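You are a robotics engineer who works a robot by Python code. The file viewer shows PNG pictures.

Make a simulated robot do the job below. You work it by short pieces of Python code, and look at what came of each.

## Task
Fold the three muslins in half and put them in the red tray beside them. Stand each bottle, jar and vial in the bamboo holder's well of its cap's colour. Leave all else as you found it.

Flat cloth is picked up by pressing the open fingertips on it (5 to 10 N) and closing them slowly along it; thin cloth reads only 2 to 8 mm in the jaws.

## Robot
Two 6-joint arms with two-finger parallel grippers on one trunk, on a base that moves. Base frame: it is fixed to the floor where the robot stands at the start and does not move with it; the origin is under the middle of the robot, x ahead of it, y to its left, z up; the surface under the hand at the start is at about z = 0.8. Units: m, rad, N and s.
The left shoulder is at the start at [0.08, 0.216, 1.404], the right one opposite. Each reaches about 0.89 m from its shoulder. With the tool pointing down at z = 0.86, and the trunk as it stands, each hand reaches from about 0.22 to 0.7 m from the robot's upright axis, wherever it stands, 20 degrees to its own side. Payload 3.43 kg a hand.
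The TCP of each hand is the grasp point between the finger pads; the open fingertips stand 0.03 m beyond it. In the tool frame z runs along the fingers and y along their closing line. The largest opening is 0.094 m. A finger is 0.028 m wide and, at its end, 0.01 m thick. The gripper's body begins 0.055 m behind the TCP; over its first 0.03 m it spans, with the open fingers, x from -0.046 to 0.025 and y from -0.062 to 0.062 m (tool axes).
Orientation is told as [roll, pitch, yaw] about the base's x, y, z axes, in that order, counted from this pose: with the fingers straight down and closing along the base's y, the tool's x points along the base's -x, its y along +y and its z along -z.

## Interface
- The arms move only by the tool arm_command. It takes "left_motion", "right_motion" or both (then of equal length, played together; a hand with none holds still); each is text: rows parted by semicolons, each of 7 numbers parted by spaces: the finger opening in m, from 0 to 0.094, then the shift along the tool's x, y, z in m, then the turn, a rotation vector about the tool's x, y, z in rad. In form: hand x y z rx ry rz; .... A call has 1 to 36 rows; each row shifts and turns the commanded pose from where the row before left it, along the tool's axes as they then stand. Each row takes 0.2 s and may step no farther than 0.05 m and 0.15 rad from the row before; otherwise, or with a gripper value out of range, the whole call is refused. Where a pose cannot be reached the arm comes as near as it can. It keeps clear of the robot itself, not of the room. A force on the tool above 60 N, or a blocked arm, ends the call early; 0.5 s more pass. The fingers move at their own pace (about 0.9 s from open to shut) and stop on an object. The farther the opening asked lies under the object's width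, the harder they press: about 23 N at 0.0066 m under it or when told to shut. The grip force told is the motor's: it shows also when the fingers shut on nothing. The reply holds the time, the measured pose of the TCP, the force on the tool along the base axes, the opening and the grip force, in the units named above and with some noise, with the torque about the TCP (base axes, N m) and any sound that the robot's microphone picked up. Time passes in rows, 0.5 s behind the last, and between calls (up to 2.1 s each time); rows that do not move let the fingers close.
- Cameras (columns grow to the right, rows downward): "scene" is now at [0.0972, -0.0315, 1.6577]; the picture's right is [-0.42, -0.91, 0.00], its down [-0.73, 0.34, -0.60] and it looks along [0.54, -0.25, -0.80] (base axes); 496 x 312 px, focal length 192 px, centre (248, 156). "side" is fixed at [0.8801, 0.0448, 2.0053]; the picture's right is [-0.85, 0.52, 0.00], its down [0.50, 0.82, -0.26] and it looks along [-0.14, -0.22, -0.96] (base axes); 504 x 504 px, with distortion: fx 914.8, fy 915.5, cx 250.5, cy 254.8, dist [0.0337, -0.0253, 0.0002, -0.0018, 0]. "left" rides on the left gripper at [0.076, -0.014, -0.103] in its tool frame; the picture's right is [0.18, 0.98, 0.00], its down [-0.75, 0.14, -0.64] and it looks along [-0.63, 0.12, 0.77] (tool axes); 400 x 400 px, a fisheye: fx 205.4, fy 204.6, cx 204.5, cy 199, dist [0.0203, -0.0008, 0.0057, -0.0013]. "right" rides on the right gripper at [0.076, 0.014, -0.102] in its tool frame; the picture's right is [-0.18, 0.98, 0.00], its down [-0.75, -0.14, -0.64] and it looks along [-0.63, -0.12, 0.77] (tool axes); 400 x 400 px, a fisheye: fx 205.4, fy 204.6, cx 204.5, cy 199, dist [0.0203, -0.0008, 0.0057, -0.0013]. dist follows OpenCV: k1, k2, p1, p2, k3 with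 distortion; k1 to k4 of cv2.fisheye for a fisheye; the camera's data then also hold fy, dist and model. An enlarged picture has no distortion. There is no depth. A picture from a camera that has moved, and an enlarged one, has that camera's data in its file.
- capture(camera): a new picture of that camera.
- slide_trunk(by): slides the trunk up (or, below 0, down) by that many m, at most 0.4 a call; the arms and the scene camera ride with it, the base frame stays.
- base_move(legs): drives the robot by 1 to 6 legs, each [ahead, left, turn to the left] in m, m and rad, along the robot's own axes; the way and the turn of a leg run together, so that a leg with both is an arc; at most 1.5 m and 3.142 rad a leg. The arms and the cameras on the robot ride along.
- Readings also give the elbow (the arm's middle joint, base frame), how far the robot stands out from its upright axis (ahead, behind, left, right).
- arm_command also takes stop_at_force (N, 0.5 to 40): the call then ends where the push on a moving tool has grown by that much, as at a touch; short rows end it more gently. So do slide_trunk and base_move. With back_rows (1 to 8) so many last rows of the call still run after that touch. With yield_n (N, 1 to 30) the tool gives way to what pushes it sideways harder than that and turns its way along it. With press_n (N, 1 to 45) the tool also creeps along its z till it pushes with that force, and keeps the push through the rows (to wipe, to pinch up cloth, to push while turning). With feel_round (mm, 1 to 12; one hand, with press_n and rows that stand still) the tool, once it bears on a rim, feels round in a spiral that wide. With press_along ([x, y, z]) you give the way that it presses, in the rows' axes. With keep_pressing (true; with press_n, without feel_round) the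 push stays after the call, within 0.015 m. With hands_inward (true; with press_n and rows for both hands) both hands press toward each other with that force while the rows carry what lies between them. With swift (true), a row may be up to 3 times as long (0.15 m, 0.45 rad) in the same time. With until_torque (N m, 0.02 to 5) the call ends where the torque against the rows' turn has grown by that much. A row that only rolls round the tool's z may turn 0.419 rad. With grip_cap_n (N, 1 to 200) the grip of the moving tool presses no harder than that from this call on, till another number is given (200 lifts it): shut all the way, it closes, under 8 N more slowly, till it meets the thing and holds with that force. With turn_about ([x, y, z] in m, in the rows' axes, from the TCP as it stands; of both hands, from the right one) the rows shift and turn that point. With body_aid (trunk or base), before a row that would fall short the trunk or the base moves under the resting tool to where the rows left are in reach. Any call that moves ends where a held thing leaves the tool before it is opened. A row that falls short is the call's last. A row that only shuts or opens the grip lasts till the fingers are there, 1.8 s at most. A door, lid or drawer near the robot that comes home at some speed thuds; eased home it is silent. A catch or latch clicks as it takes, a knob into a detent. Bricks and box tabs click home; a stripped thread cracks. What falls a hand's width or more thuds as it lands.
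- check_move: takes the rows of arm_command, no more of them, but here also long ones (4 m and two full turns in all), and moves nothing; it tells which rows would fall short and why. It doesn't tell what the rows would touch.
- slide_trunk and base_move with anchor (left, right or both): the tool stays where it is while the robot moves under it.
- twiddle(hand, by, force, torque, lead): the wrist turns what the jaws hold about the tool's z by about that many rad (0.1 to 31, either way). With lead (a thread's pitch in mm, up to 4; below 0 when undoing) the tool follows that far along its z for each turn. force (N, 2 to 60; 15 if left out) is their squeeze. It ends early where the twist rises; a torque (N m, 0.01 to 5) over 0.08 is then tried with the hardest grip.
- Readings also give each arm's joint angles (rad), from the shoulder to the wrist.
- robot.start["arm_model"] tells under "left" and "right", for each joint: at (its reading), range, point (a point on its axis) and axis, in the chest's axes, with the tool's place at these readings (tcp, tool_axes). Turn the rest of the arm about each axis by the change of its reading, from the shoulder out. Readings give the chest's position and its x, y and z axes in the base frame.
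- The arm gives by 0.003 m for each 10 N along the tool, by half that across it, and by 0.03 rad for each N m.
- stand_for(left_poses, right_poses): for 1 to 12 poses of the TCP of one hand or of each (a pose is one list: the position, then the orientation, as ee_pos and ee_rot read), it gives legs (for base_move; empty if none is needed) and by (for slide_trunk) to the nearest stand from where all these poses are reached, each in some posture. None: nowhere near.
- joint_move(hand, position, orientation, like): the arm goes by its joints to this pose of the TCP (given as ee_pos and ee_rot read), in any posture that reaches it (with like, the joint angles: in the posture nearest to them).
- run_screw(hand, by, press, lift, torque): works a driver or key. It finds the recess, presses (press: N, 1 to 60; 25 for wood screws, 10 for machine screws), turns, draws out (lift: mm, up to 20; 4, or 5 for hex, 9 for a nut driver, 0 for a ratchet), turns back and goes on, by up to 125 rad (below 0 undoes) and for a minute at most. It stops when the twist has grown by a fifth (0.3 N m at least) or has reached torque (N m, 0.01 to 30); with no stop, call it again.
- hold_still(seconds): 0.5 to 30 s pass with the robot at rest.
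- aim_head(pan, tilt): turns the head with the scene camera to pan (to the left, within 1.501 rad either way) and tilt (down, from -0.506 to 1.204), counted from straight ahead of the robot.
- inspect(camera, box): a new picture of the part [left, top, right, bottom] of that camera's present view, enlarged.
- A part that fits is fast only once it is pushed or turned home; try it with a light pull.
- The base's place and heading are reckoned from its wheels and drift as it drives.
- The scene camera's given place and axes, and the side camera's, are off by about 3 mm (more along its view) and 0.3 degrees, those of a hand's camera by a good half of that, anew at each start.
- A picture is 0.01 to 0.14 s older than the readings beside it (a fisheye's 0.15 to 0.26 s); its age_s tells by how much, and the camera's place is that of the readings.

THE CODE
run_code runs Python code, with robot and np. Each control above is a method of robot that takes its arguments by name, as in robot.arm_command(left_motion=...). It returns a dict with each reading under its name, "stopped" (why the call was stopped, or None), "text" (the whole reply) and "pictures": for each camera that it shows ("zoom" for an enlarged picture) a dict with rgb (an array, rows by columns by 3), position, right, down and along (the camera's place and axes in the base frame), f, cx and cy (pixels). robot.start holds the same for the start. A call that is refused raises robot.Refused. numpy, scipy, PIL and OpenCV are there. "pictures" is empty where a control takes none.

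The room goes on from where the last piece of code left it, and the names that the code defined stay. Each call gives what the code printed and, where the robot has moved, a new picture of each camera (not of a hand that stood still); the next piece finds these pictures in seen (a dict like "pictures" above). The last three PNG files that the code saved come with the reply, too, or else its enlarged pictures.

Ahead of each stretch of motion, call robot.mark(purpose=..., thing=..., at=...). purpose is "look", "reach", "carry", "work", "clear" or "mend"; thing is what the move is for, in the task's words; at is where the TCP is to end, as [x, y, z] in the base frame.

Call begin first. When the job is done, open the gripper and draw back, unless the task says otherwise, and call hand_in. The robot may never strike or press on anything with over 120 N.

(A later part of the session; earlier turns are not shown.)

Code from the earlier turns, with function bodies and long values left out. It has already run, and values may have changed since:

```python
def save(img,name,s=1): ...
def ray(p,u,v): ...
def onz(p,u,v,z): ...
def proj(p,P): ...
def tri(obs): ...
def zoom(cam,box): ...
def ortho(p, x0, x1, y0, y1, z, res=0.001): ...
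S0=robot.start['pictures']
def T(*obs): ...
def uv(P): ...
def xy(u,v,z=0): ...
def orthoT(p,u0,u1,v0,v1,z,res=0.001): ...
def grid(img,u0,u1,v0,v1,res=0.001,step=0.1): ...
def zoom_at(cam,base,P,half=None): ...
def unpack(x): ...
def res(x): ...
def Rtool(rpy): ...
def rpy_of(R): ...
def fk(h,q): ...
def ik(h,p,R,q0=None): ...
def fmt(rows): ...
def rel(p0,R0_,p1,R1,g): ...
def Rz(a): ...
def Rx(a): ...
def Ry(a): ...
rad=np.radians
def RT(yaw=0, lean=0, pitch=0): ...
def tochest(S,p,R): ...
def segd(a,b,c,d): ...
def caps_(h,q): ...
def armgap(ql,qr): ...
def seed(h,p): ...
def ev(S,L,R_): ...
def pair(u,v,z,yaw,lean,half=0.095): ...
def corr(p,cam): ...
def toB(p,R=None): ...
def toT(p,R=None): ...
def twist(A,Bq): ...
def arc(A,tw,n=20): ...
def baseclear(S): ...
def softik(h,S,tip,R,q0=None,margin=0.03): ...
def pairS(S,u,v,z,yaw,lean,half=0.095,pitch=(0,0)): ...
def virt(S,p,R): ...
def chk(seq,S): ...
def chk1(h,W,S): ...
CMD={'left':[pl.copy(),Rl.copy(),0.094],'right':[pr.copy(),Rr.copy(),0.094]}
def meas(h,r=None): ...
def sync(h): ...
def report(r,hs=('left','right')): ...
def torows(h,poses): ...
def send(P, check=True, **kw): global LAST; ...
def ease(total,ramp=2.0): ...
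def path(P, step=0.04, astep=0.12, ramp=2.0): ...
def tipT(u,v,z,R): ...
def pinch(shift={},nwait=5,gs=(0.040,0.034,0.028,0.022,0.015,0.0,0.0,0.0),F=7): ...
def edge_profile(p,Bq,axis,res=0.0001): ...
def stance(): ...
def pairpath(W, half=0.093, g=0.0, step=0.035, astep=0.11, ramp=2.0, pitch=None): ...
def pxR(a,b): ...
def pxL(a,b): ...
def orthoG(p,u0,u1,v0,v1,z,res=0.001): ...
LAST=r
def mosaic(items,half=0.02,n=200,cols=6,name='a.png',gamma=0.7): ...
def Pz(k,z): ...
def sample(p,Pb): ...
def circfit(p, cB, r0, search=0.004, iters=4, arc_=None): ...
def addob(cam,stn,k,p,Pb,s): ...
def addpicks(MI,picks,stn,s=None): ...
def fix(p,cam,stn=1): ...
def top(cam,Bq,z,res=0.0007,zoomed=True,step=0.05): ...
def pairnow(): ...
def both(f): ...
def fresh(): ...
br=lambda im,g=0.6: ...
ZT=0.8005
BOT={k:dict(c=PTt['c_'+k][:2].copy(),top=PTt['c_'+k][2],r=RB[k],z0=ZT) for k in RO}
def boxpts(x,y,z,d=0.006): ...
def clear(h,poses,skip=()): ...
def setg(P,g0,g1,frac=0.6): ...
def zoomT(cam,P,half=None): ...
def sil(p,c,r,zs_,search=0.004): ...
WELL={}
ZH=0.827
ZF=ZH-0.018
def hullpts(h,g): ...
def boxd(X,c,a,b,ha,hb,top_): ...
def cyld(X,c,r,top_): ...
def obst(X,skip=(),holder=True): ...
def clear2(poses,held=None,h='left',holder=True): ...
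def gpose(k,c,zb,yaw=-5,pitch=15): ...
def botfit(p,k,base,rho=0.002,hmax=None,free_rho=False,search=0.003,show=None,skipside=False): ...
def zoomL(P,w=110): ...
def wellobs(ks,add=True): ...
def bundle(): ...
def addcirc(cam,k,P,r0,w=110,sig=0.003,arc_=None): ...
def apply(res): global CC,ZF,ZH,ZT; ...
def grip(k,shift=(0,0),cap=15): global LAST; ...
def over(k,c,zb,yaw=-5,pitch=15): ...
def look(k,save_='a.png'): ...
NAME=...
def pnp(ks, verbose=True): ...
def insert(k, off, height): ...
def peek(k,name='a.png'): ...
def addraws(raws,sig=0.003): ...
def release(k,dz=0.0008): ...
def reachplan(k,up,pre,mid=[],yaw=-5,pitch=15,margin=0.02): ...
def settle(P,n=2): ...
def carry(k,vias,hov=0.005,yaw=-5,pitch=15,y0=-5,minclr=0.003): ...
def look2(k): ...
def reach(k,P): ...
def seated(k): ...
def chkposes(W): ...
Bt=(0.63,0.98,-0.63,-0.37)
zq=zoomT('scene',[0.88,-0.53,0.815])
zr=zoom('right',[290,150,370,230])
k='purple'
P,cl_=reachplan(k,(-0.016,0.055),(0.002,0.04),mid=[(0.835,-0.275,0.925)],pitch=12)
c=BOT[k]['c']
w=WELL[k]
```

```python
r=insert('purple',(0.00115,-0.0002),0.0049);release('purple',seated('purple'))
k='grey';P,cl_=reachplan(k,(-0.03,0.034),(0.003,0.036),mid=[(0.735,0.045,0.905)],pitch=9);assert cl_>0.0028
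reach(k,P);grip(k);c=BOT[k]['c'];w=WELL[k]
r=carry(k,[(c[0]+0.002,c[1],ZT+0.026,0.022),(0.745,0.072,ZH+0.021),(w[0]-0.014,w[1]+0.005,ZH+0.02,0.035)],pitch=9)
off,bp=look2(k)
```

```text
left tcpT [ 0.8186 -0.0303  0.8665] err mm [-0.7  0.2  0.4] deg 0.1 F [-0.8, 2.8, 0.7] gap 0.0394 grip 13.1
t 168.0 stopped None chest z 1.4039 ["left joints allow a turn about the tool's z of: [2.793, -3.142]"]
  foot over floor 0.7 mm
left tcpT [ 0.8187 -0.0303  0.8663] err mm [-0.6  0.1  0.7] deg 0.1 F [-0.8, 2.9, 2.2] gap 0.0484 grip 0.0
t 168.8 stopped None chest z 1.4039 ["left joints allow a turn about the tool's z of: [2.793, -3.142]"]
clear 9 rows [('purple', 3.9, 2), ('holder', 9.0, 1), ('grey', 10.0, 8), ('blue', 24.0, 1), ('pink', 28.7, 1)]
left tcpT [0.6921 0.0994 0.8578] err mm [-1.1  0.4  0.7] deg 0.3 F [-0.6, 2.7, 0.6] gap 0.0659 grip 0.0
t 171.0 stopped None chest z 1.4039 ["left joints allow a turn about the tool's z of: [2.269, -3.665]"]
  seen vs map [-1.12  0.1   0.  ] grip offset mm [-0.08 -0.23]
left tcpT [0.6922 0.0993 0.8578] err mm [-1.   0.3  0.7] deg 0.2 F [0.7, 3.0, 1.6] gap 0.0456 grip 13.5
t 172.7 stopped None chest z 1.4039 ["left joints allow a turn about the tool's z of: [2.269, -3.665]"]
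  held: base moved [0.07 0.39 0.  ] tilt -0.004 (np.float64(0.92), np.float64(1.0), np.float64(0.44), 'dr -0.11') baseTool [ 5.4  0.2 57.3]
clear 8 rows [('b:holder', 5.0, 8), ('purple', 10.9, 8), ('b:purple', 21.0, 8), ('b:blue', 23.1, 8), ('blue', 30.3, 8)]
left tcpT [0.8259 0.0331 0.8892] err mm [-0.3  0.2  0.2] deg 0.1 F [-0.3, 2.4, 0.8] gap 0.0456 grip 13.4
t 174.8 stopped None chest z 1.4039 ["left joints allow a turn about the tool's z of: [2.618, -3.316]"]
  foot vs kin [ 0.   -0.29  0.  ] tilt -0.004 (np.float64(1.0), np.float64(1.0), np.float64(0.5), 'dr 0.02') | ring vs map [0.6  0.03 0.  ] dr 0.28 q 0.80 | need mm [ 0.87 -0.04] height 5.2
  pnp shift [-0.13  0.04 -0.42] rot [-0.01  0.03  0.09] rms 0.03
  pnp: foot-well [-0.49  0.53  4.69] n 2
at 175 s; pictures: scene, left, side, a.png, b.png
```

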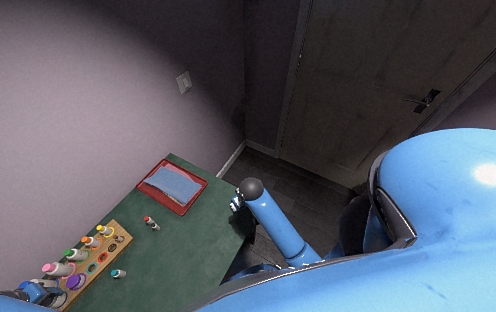

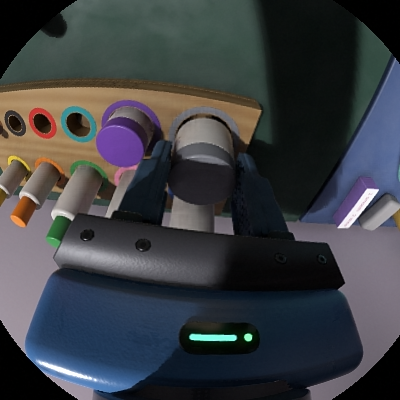

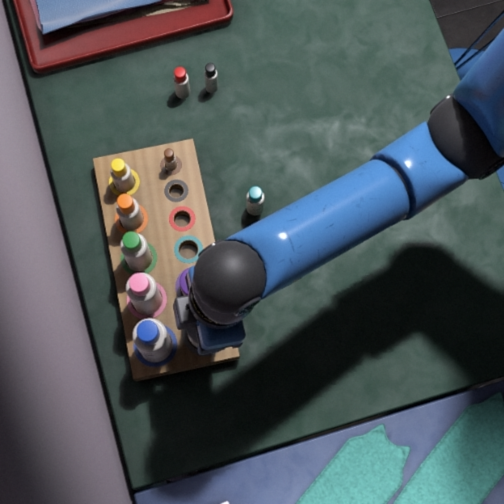

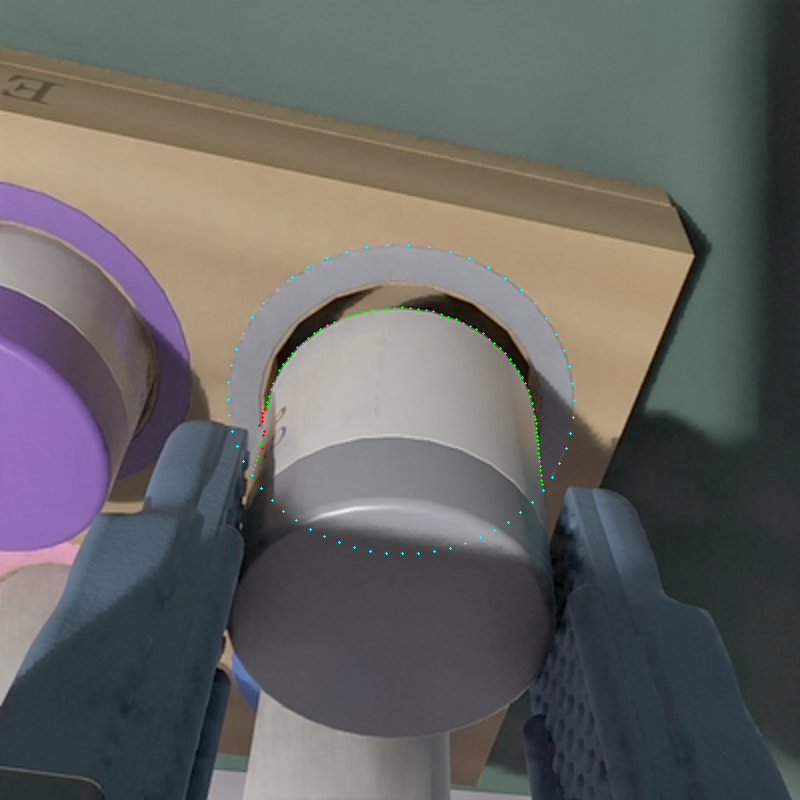

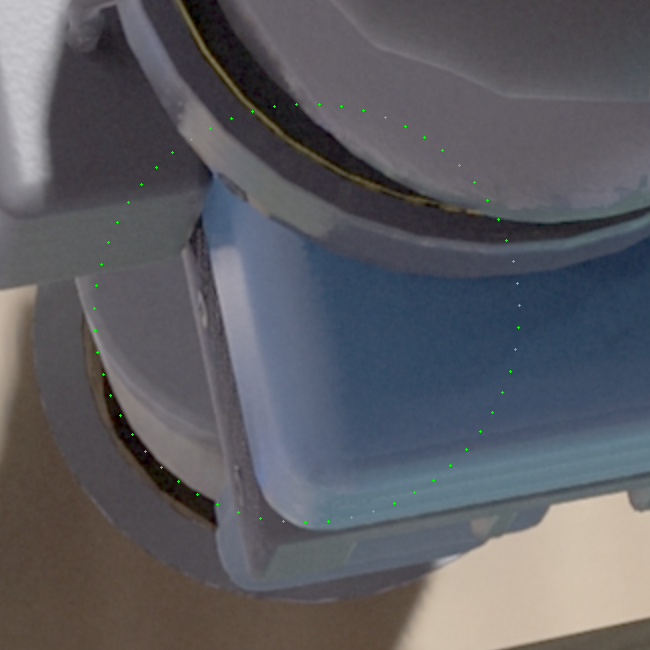

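```python
r=insert('grey',(0.0007,-0.00005),0.005);release('grey',seated('grey'))
k='teal';P,cl_=reachplan(k,(-0.03,0.034),(0.003,0.046),mid=[(0.742,-0.06,0.91)],pitch=10);assert cl_>0.0028
reach(k,P);grip(k);c=BOT[k]['c'];w=WELL[k]
r=carry(k,[(c[0]+0.002,c[1],ZT+0.026,0.022),(0.752,-0.102,ZH+0.021),(w[0]-0.014,w[1]-0.002,ZH+0.02,0.03)],pitch=10)
off,bp=look2(k)
```

```text
left tcpT [0.8269 0.0329 0.8663] err mm [0.  0.  0.1] deg 0.1 F [0.2, 3.4, 0.6] gap 0.0456 grip 13.5
t 176.7 stopped None chest z 1.4038 ["left joints allow a turn about the tool's z of: [2.618, -3.316]"]
  foot over floor 0.3 mm
left tcpT [0.8262 0.0324 0.8661] err mm [-0.7 -0.5 -0. ] deg 0.1 F [0.2, 2.9, 1.0] gap 0.0534 grip 0.0
t 177.4 stopped None chest z 1.4039 ["left joints allow a turn about the tool's z of: [2.618, -3.316]"]
clear 10 rows [('grey', 3.8, 1), ('purple', 6.1, 1), ('holder', 9.9, 1), ('teal', 10.0, 10), ('blue', 19.3, 1)]
left tcpT [ 0.71   -0.1197  0.8569] err mm [-0.7  0.5 -0.2] deg 0.1 F [0.1, 1.0, 0.9] gap 0.0445 grip 0.0
t 179.9 stopped None chest z 1.4039 ["left joints allow a turn about the tool's z of: [2.967, -2.967]"]
  seen vs map [0.36 0.05 0.  ] grip offset mm [ 1.13 -0.46]
left tcpT [ 0.7101 -0.1199  0.8566] err mm [-0.7  0.3 -0.5] deg 0.2 F [0.4, 1.4, 0.5] gap 0.023 grip 13.4
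t 181.3 stopped None chest z 1.4039 ["left joints allow a turn about the tool's z of: [2.967, -2.967]"]
  held: base moved [0.46 0.06 0.  ] tilt -0.015 (np.float64(1.0), np.float64(0.94), np.float64(0.56), 'dr 0.09') baseTool [ 5.3 -0.2 56.2]
clear 8 rows [('b:holder', 5.0, 8), ('purple', 9.7, 8), ('b:purple', 20.0, 8), ('holder', 29.3, 8), ('green', 36.4, 8)]
left tcpT [ 0.8151 -0.0821  0.8875] err mm [-0.1 -0.1 -0.3] deg 0.1 F [-0.3, 2.2, 0.6] gap 0.023 grip 13.4
t 183.3 stopped None chest z 1.4039 ["left joints allow a turn about the tool's z of: [2.793, -2.967]"]
  foot vs kin [-0.22  0.06  0.  ] tilt -0.017 (np.float64(1.0), np.float64(1.0), np.float64(0.5), 'dr 0.04') | ring vs map [ 0.61 -0.36  0.  ] dr 0.19 q 0.95 | need mm [ 0.98 -0.4 ] height 4.7
at 183 s; pictures: scene, left, side, a.png, b.png
```

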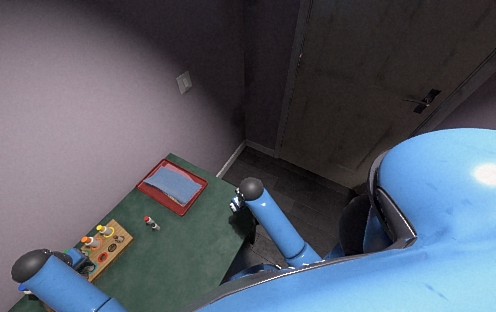

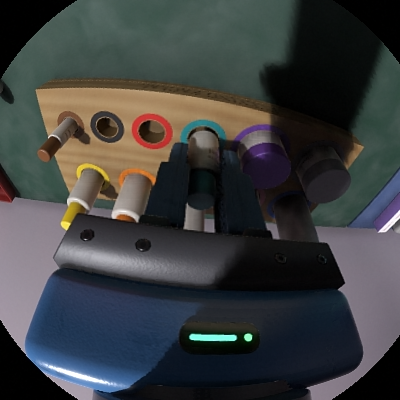

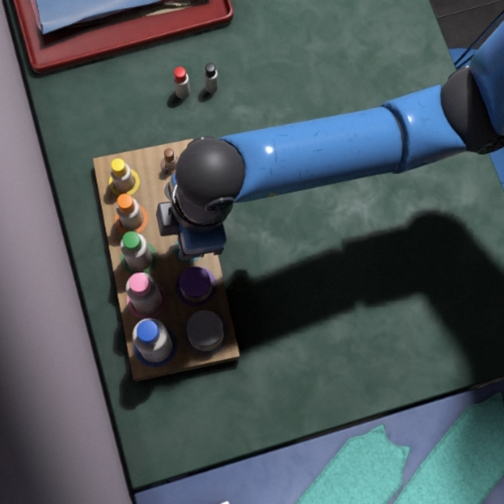

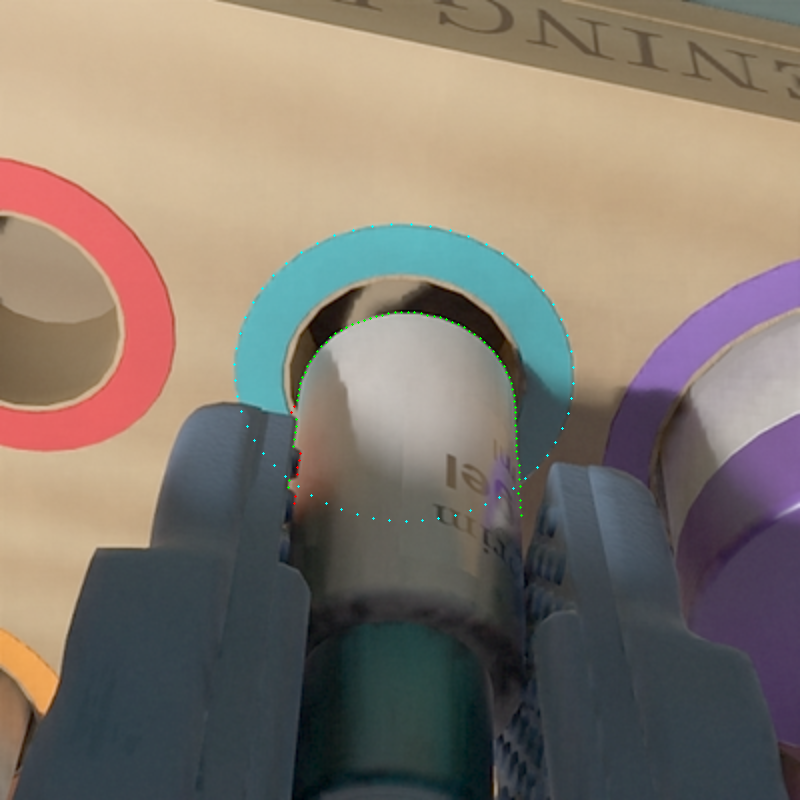

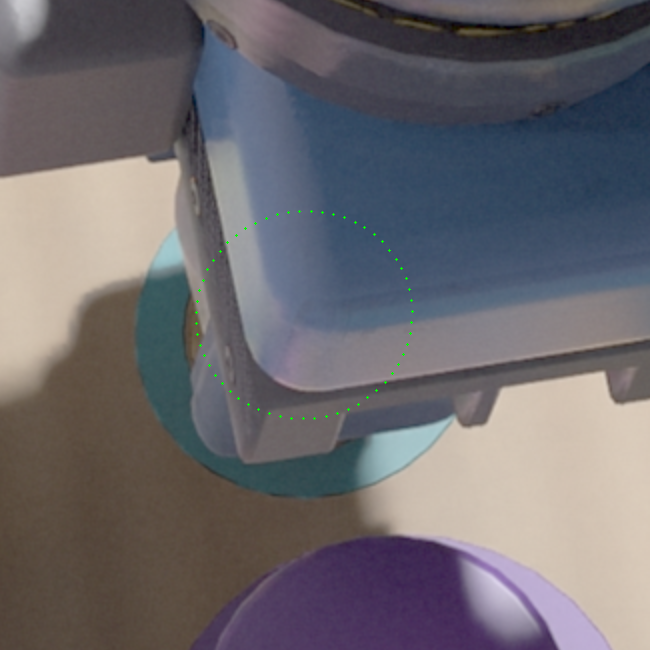

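```python
r=insert('teal',(0.00075,-0.0003),0.0046);release('teal',seated('teal'))
k='black';P,cl_=reachplan(k,(-0.035,0.036),(-0.004,0.046),mid=[(0.738,-0.22,0.91)],pitch=12);assert cl_>0.0028
reach(k,P);grip(k);c=BOT[k]['c'];w=WELL[k]
r=carry(k,[(c[0]-0.001,c[1]+0.001,ZT+0.024,0.022),(0.727,-0.255,ZH+0.02),(0.76,-0.18,ZH+0.024),(w[0]-0.013,w[1]+0.001,ZH+0.02,0.028)],pitch=12)
off,bp=look2(k)
```

```text
left tcpT [ 0.8155 -0.0828  0.8655] err mm [-0.5 -0.5  0.1] deg 0.2 F [-0.2, 1.9, 0.4] gap 0.023 grip 13.8
t 185.2 stopped None chest z 1.4039 ["left joints allow a turn about the tool's z of: [2.793, -2.967]"]
  foot over floor 0.7 mm
left tcpT [ 0.8155 -0.0829  0.8649] err mm [-0.4 -0.6  0. ] deg 0.2 F [-0.4, 1.9, 1.3] gap 0.032 grip 0.0
t 186.1 stopped None chest z 1.4039 ["left joints allow a turn about the tool's z of: [2.793, -2.967]"]
clear 12 rows [('teal', 4.0, 1), ('purple', 5.5, 2), ('holder', 8.4, 1), ('black', 10.0, 11), ('red', 20.3, 12)]
left tcpT [ 0.7152 -0.3117  0.8567] err mm [-0.6 -0.1 -0.2] deg 0.2 F [-0.5, 1.4, 0.0] gap 0.039 grip 0.0
t 188.9 stopped None chest z 1.4039 ["left joints allow a turn about the tool's z of: [3.491, -2.443]"]
  seen vs map [-0.87 -0.25  0.  ] grip offset mm [-0.23 -0.13]
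left tcpT [ 0.7152 -0.3112  0.8565] err mm [-0.6  0.4 -0.4] deg 0.2 F [-2.3, 2.9, 0.3] gap 0.0168 grip 13.4
t 190.3 stopped None chest z 1.4039 ["left joints allow a turn about the tool's z of: [3.491, -2.443]"]
  held: base moved [0.05 0.17 0.  ] tilt -0.016 (np.float64(1.0), np.float64(1.0), np.float64(0.88), 'dr -0.10') baseTool [ 7.3 -0.1 55.9]
clear 9 rows [('b:holder', 5.0, 9), ('brown', 11.0, 9), ('red', 16.5, 1), ('b:brown', 21.5, 9), ('b:red', 22.0, 1)]
left tcpT [ 0.8074 -0.1666  0.8879] err mm [-0.3  0.2  0.2] deg 0.1 F [-1.8, 2.3, 0.5] gap 0.0168 grip 13.6
t 192.6 stopped None chest z 1.4039 ["left joints allow a turn about the tool's z of: [3.142, -2.793]"]
  foot vs kin [-0.03  0.11  0.  ] tilt -0.010 (np.float64(0.96), np.float64(0.88), np.float64(0.38), 'dr -0.15') | ring vs map [0.07 0.1  0.  ] dr 0.20 q 0.97 | need mm [ 0.29 -0.18] height 5.2
at 193 s; pictures: scene, left, side, a.png, b.png
```

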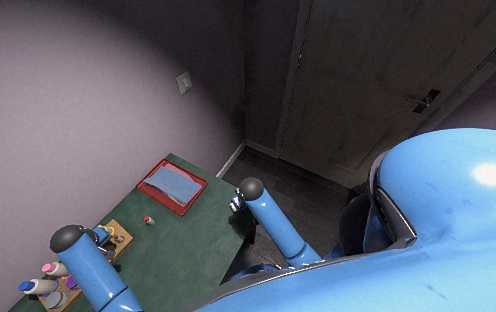

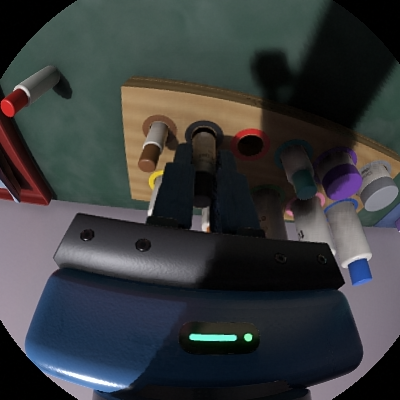

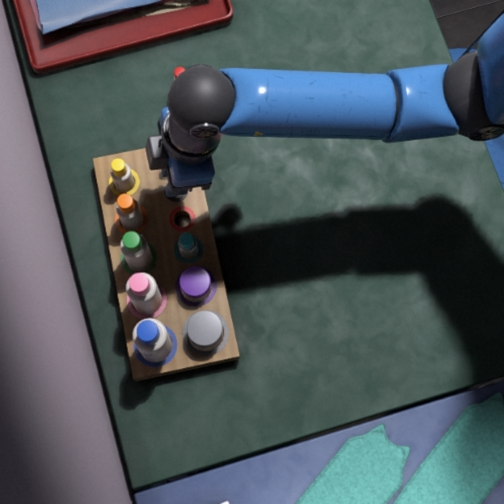

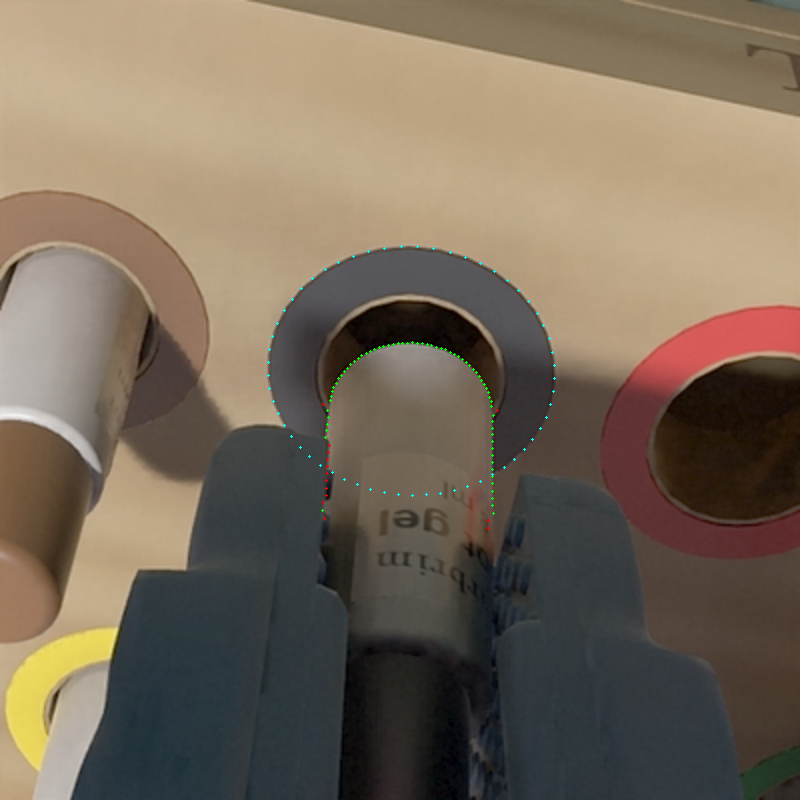

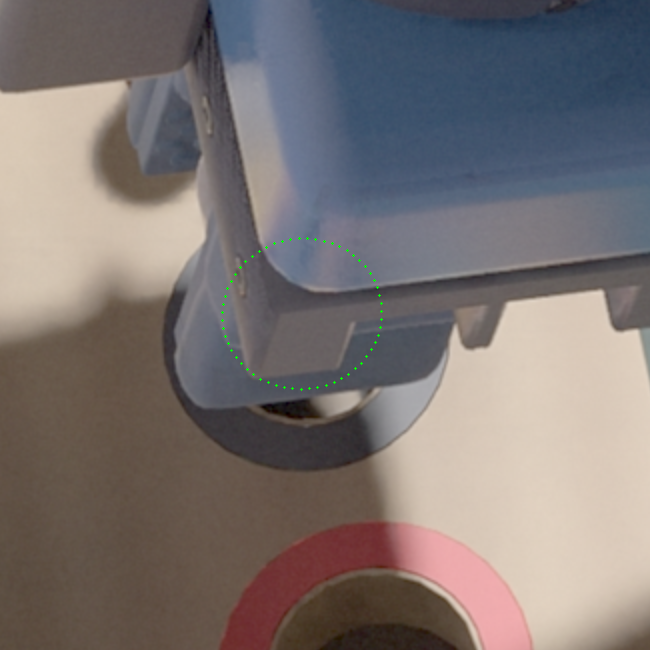

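```python
r=insert('black',(0.0002,-0.0001),0.005);release('black',seated('black'))
k='red';P,cl_=reachplan(k,(-0.03,0.04),(-0.004,0.046),mid=[(0.76,-0.245,0.912)],pitch=12);assert cl_>0.0028
reach(k,P);grip(k);c=BOT[k]['c'];w=WELL[k]
r=carry(k,[(c[0]-0.001,c[1]+0.001,ZT+0.026,0.022),(0.75,-0.265,ZH+0.02),(0.752,-0.185,ZH+0.024),(0.772,-0.132,ZH+0.024),(w[0]-0.013,w[1]+0.001,ZH+0.02,0.028)],pitch=12)
off,bp=look2(k)
```

```text
left tcpT [ 0.8073 -0.1666  0.8646] err mm [-0.6  0.2 -0.3] deg 0.1 F [-0.4, 1.8, 1.4] gap 0.0168 grip 13.8
t 194.5 stopped None chest z 1.4039 ["left joints allow a turn about the tool's z of: [3.142, -2.793]"]
  foot over floor -0.1 mm
left tcpT [ 0.8074 -0.1667  0.8643] err mm [-0.4  0.2 -0.6] deg 0.1 F [-0.6, 2.0, 1.6] gap 0.0257 grip 0.0
t 195.3 stopped None chest z 1.4039 ["left joints allow a turn about the tool's z of: [3.142, -2.793]"]
clear 10 rows [('brown', 3.7, 1), ('black', 4.0, 2), ('holder', 8.1, 1), ('red', 10.0, 9), ('green', 36.9, 1)]
left tcpT [ 0.7566 -0.3173  0.8567] err mm [-0.7 -0.2 -0.2] deg 0.1 F [-0.4, 1.9, 1.3] gap 0.041 grip 0.1
t 197.6 stopped None chest z 1.4039 ["left joints allow a turn about the tool's z of: [3.491, -2.443]"]
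  seen vs map [-1.96 -0.19  0.  ] grip offset mm [-1.27  0.04]
left tcpT [ 0.7562 -0.3174  0.8567] err mm [-1.1 -0.3 -0.2] deg 0.1 F [-2.3, 0.7, 2.6] gap 0.0199 grip 13.9
t 199.1 stopped None chest z 1.4039 ["left joints allow a turn about the tool's z of: [3.491, -2.443]"]
  held: base moved [-0.2  -0.21  0.  ] tilt -0.006 (np.float64(1.0), np.float64(1.0), np.float64(0.62), 'dr 0.08') baseTool [ 7.2  0.2 56.1]
clear 10 rows [('b:holder', 5.0, 10), ('black', 10.8, 10), ('teal', 11.1, 10), ('b:teal', 21.1, 9), ('b:black', 21.6, 10)]
left tcpT [ 0.811  -0.1262  0.8881] err mm [-0.1 -0.   0.2] deg 0.1 F [-0.6, 2.3, 1.9] gap 0.0199 grip 13.8
t 201.6 stopped None chest z 1.4039 ["left joints allow a turn about the tool's z of: [2.967, -2.967]"]
  foot vs kin [ 0.12 -0.02  0.  ] tilt -0.006 (np.float64(1.0), np.float64(1.0), np.float64(0.62), 'dr 0.06') | ring vs map [ 0.71 -0.22  0.  ] dr 0.25 q 0.96 | need mm [ 0.79 -0.17] height 5.2
at 202 s; pictures: scene, left, side, a.png, b.png
```

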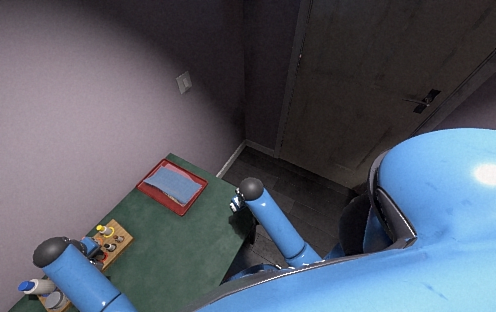

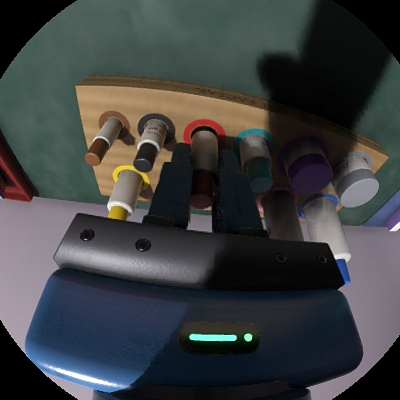

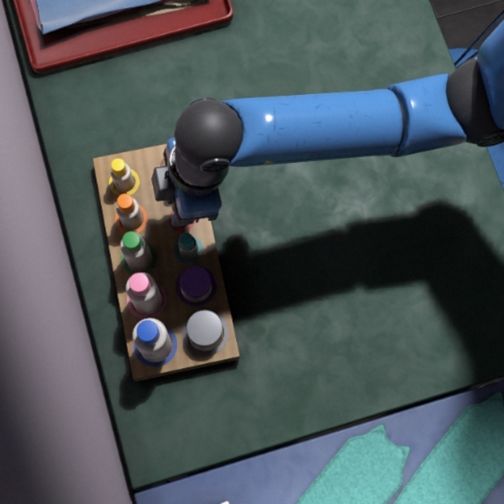

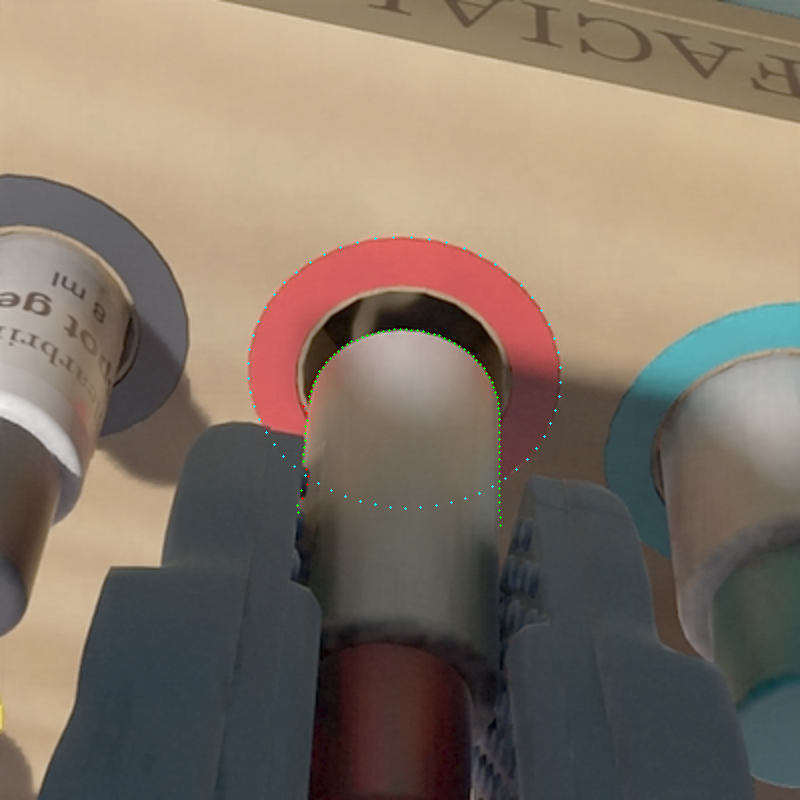

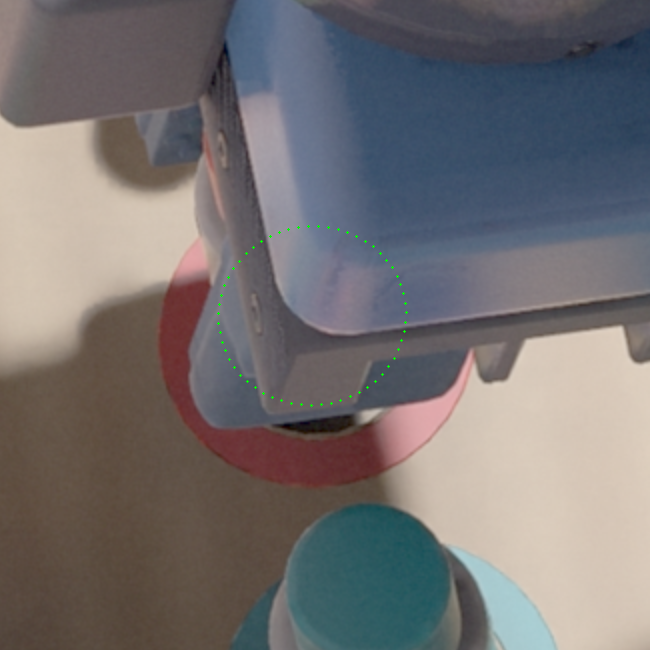

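```python
r=insert('red',(0.0006,-0.0001),0.005);release('red',seated('red'))
p,R=toT(CMD['left'][0],CMD['left'][1]);g0=CMD['left'][2];e=Rz(rad(-5))@[1,0,0];Z=np.array([0,0,1.]);pe=np.array([0.61,-0.21,0.945])
P=path({'left':[(p-e*0.008+Z*0.022,R,g0,0.025),(p-e*0.028+Z*0.048,R,g0),(np.array([0.71,-0.16,0.938]),R,0.07),(pe,RT(-15,0,12),0.094)]})
assert clear2(P['left'])>0.0028
robot.mark(purpose='clear',thing=NAME['red'],at=list(toB(pe)))
r=send(settle(P));fresh()
zA=zoom('side',[70,125,270,395]);save(br(zA['rgb'],0.75),'a.png',2)
zB=zoom('scene',[10,205,150,312]);save(br(zB['rgb'],0.75),'b.png',2.4)
zC=zoom('scene',[125,145,225,225]);save(br(zC['rgb'],0.75),'c.png',2.4)
```

```text
left tcpT [ 0.811  -0.126   0.8649] err mm [-0.7  0.3 -0.2] deg 0.1 F [1.3, 0.6, -0.1] gap 0.0199 grip 13.5
t 203.6 stopped None chest z 1.4039 ["left joints allow a turn about the tool's z of: [2.967, -2.967]"]
  foot over floor 0.0 mm
left tcpT [ 0.8112 -0.1262  0.8651] err mm [-0.5  0.1  0. ] deg 0.1 F [1.0, 1.3, 1.3] gap 0.0289 grip 0.0
t 204.3 stopped None chest z 1.4039 ["left joints allow a turn about the tool's z of: [2.967, -2.967]"]
clear 9 rows [('black', 3.8, 1), ('red', 3.8, 1), ('teal', 5.0, 1), ('holder', 8.7, 1), ('green', 33.2, 1)]
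left tcpT [ 0.6091 -0.2098  0.9452] err mm [-0.9  0.2  0.2] deg 0.1 F [1.0, 2.8, -1.0] gap 0.094 grip 0.0
t 206.7 stopped None chest z 1.4039 ["left joints allow a turn about the tool's z of: [3.316, -2.618]"]
at 207 s; pictures: scene, left, side, a.png, b.png, c.png
```

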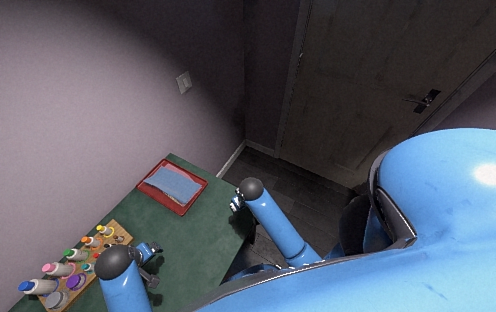

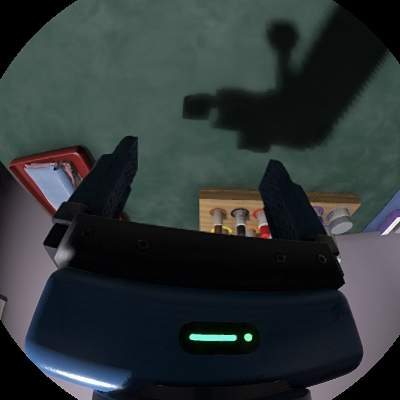

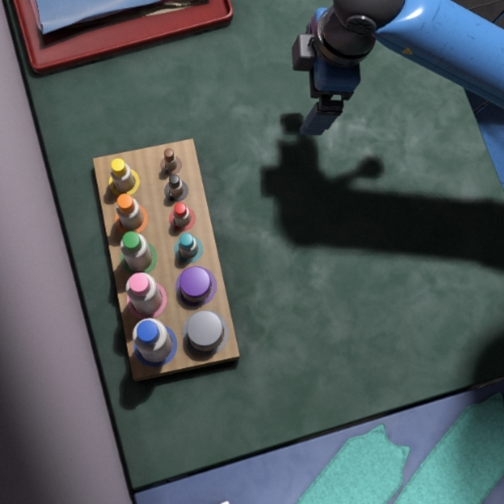

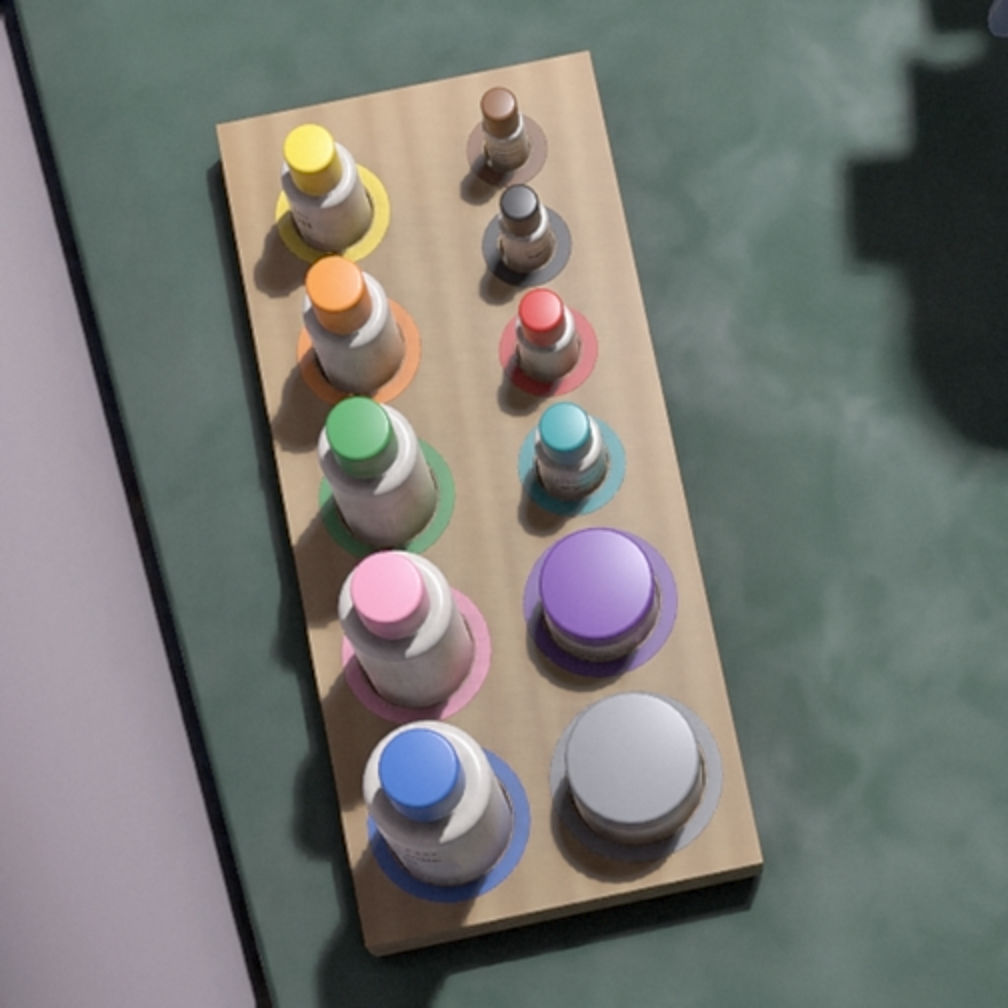

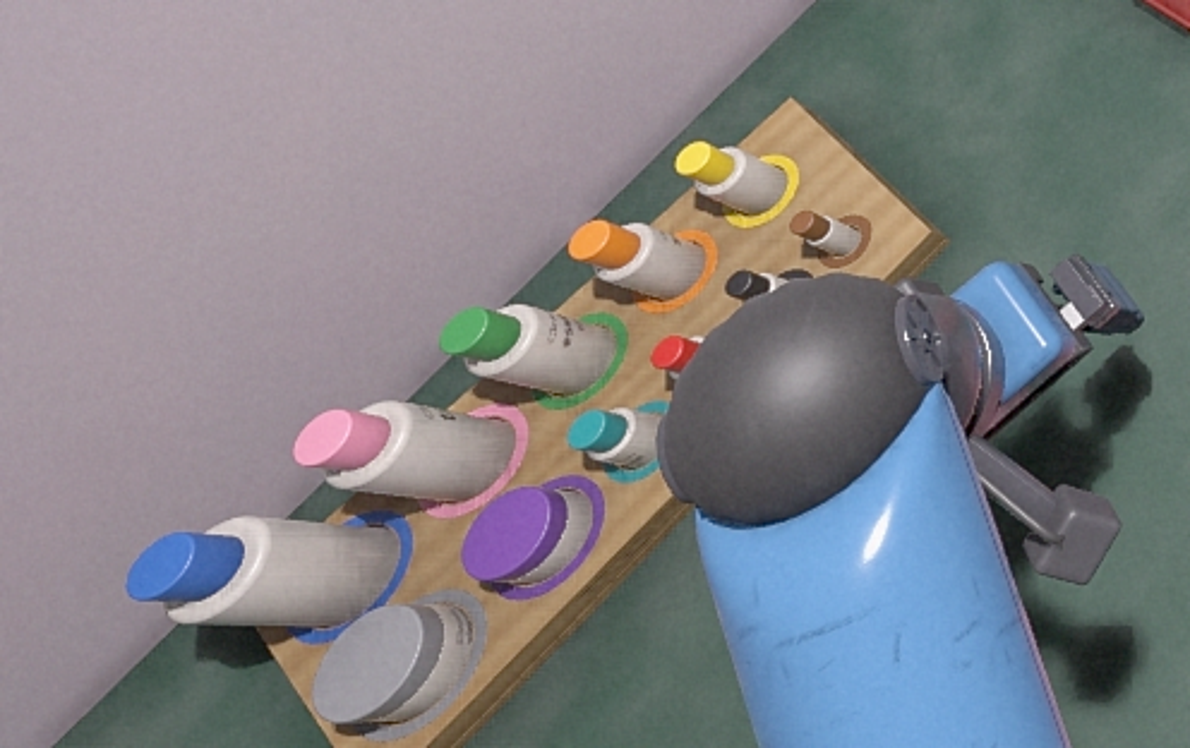

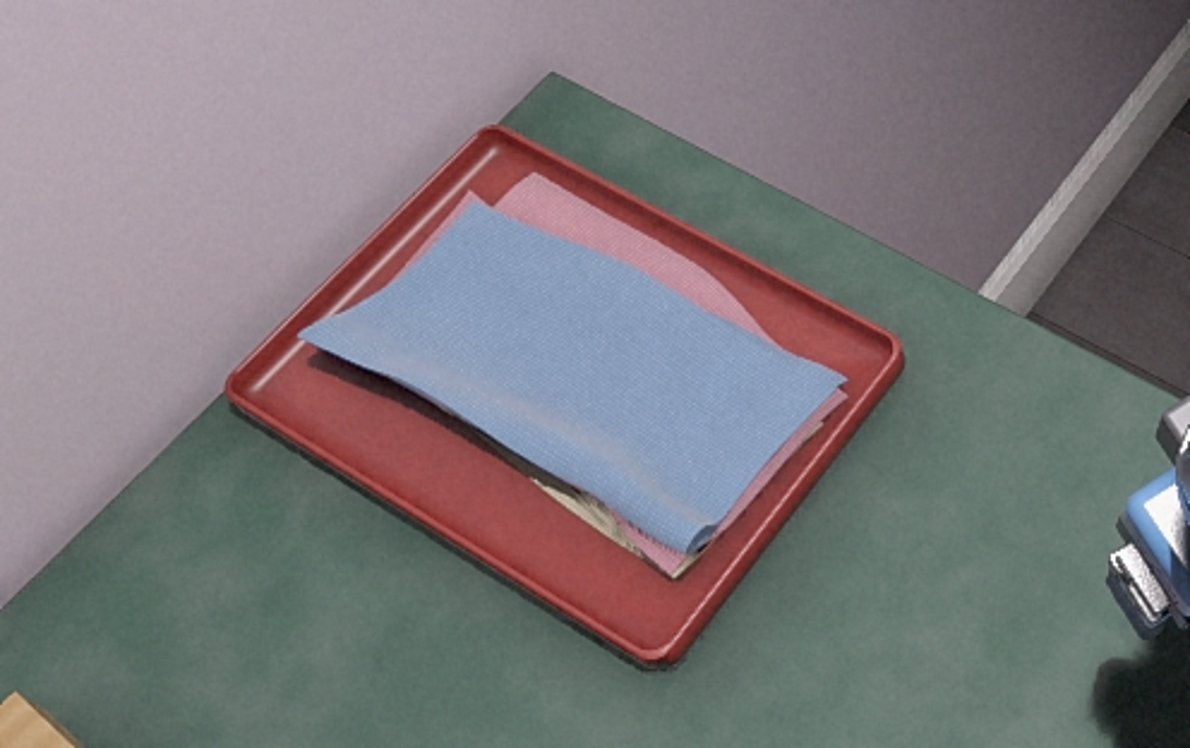

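```python
fA=fix(zA,'side');fB=fix(zB,'scene')
cp={'yellow':((309,147),(692,158)),'orange':((333,283),(589,241)),'green':((357,427),(463,331)),'pink':((386,585),(322,438)),'blue':((418,766),(165,567)),'brown':((498,104),(803,222)),'black':((519,202),(740,284)),'teal':((564,426),(589,429)),'purple':((595,582),(505,533)),'grey':((632,757),(366,666)),'red':((541,310),(668,353))}
for k,(a,b) in cp.items():
    X,e_=tri([(fA,a[0]/2-.25,a[1]/2-.25),(fB,b[0]/2.4-.3,b[1]/2.4-.3)])
    print(k,'top vs seated %.1f mm'%((X[2]-ZF-BOT[k]['H'])*1000),'off axis',((X-WELL[k])[:2]*1000).round(1))
save(br(S0['scene']['rgb'][115:250,50:200],0.75),'a.png',6)
print(LAST['left_finger_gap'],LAST['right_finger_gap'])
```

```text
yellow top vs seated 1.0 mm off axis [-0.2 -0.2]
orange top vs seated -0.4 mm off axis [-0.5 -0.3]
green top vs seated 0.7 mm off axis [-0.1 -0.6]
pink top vs seated 0.6 mm off axis [-0.5 -0.3]
blue top vs seated -1.0 mm off axis [-0.2 -0.3]
brown top vs seated -1.8 mm off axis [-0.2 -0.2]
black top vs seated -1.3 mm off axis [-0.7 -0. ]
teal top vs seated -1.2 mm off axis [-0.3 -1.2]
purple top vs seated 0.9 mm off axis [ 0.2 -0. ]
grey top vs seated 2.1 mm off axis [-0.4  0.1]
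red top vs seated -0.5 mm off axis [-0.6 -0. ]
0.094 0.0796
at 207 s; pictures: a.png
```

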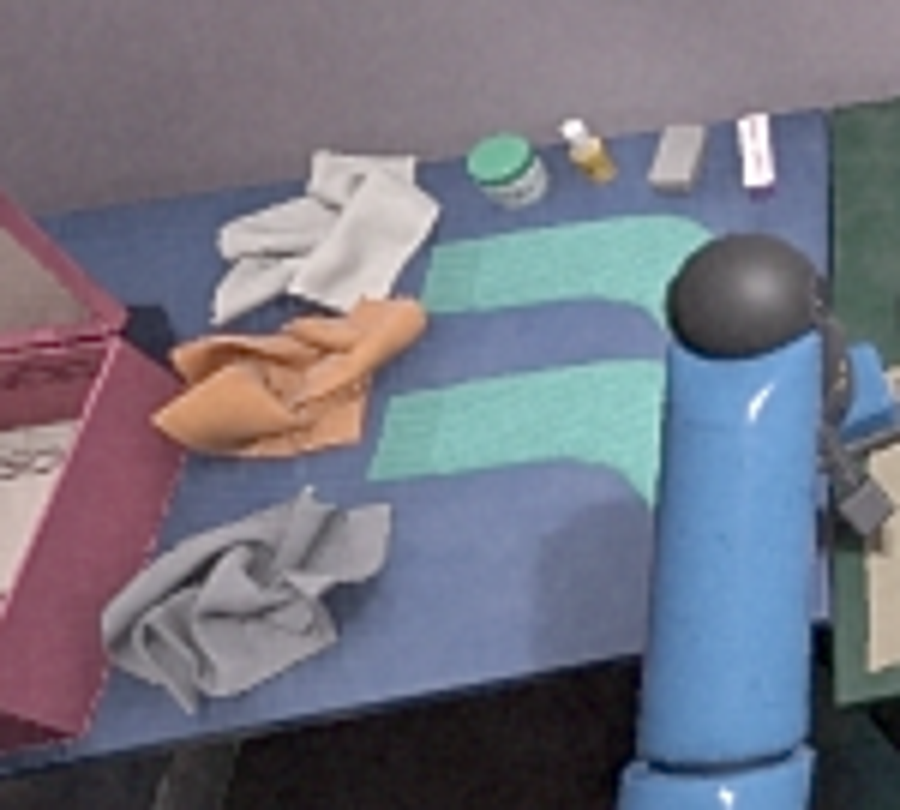

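Request:
hand_in()

```text
Handed in.
```

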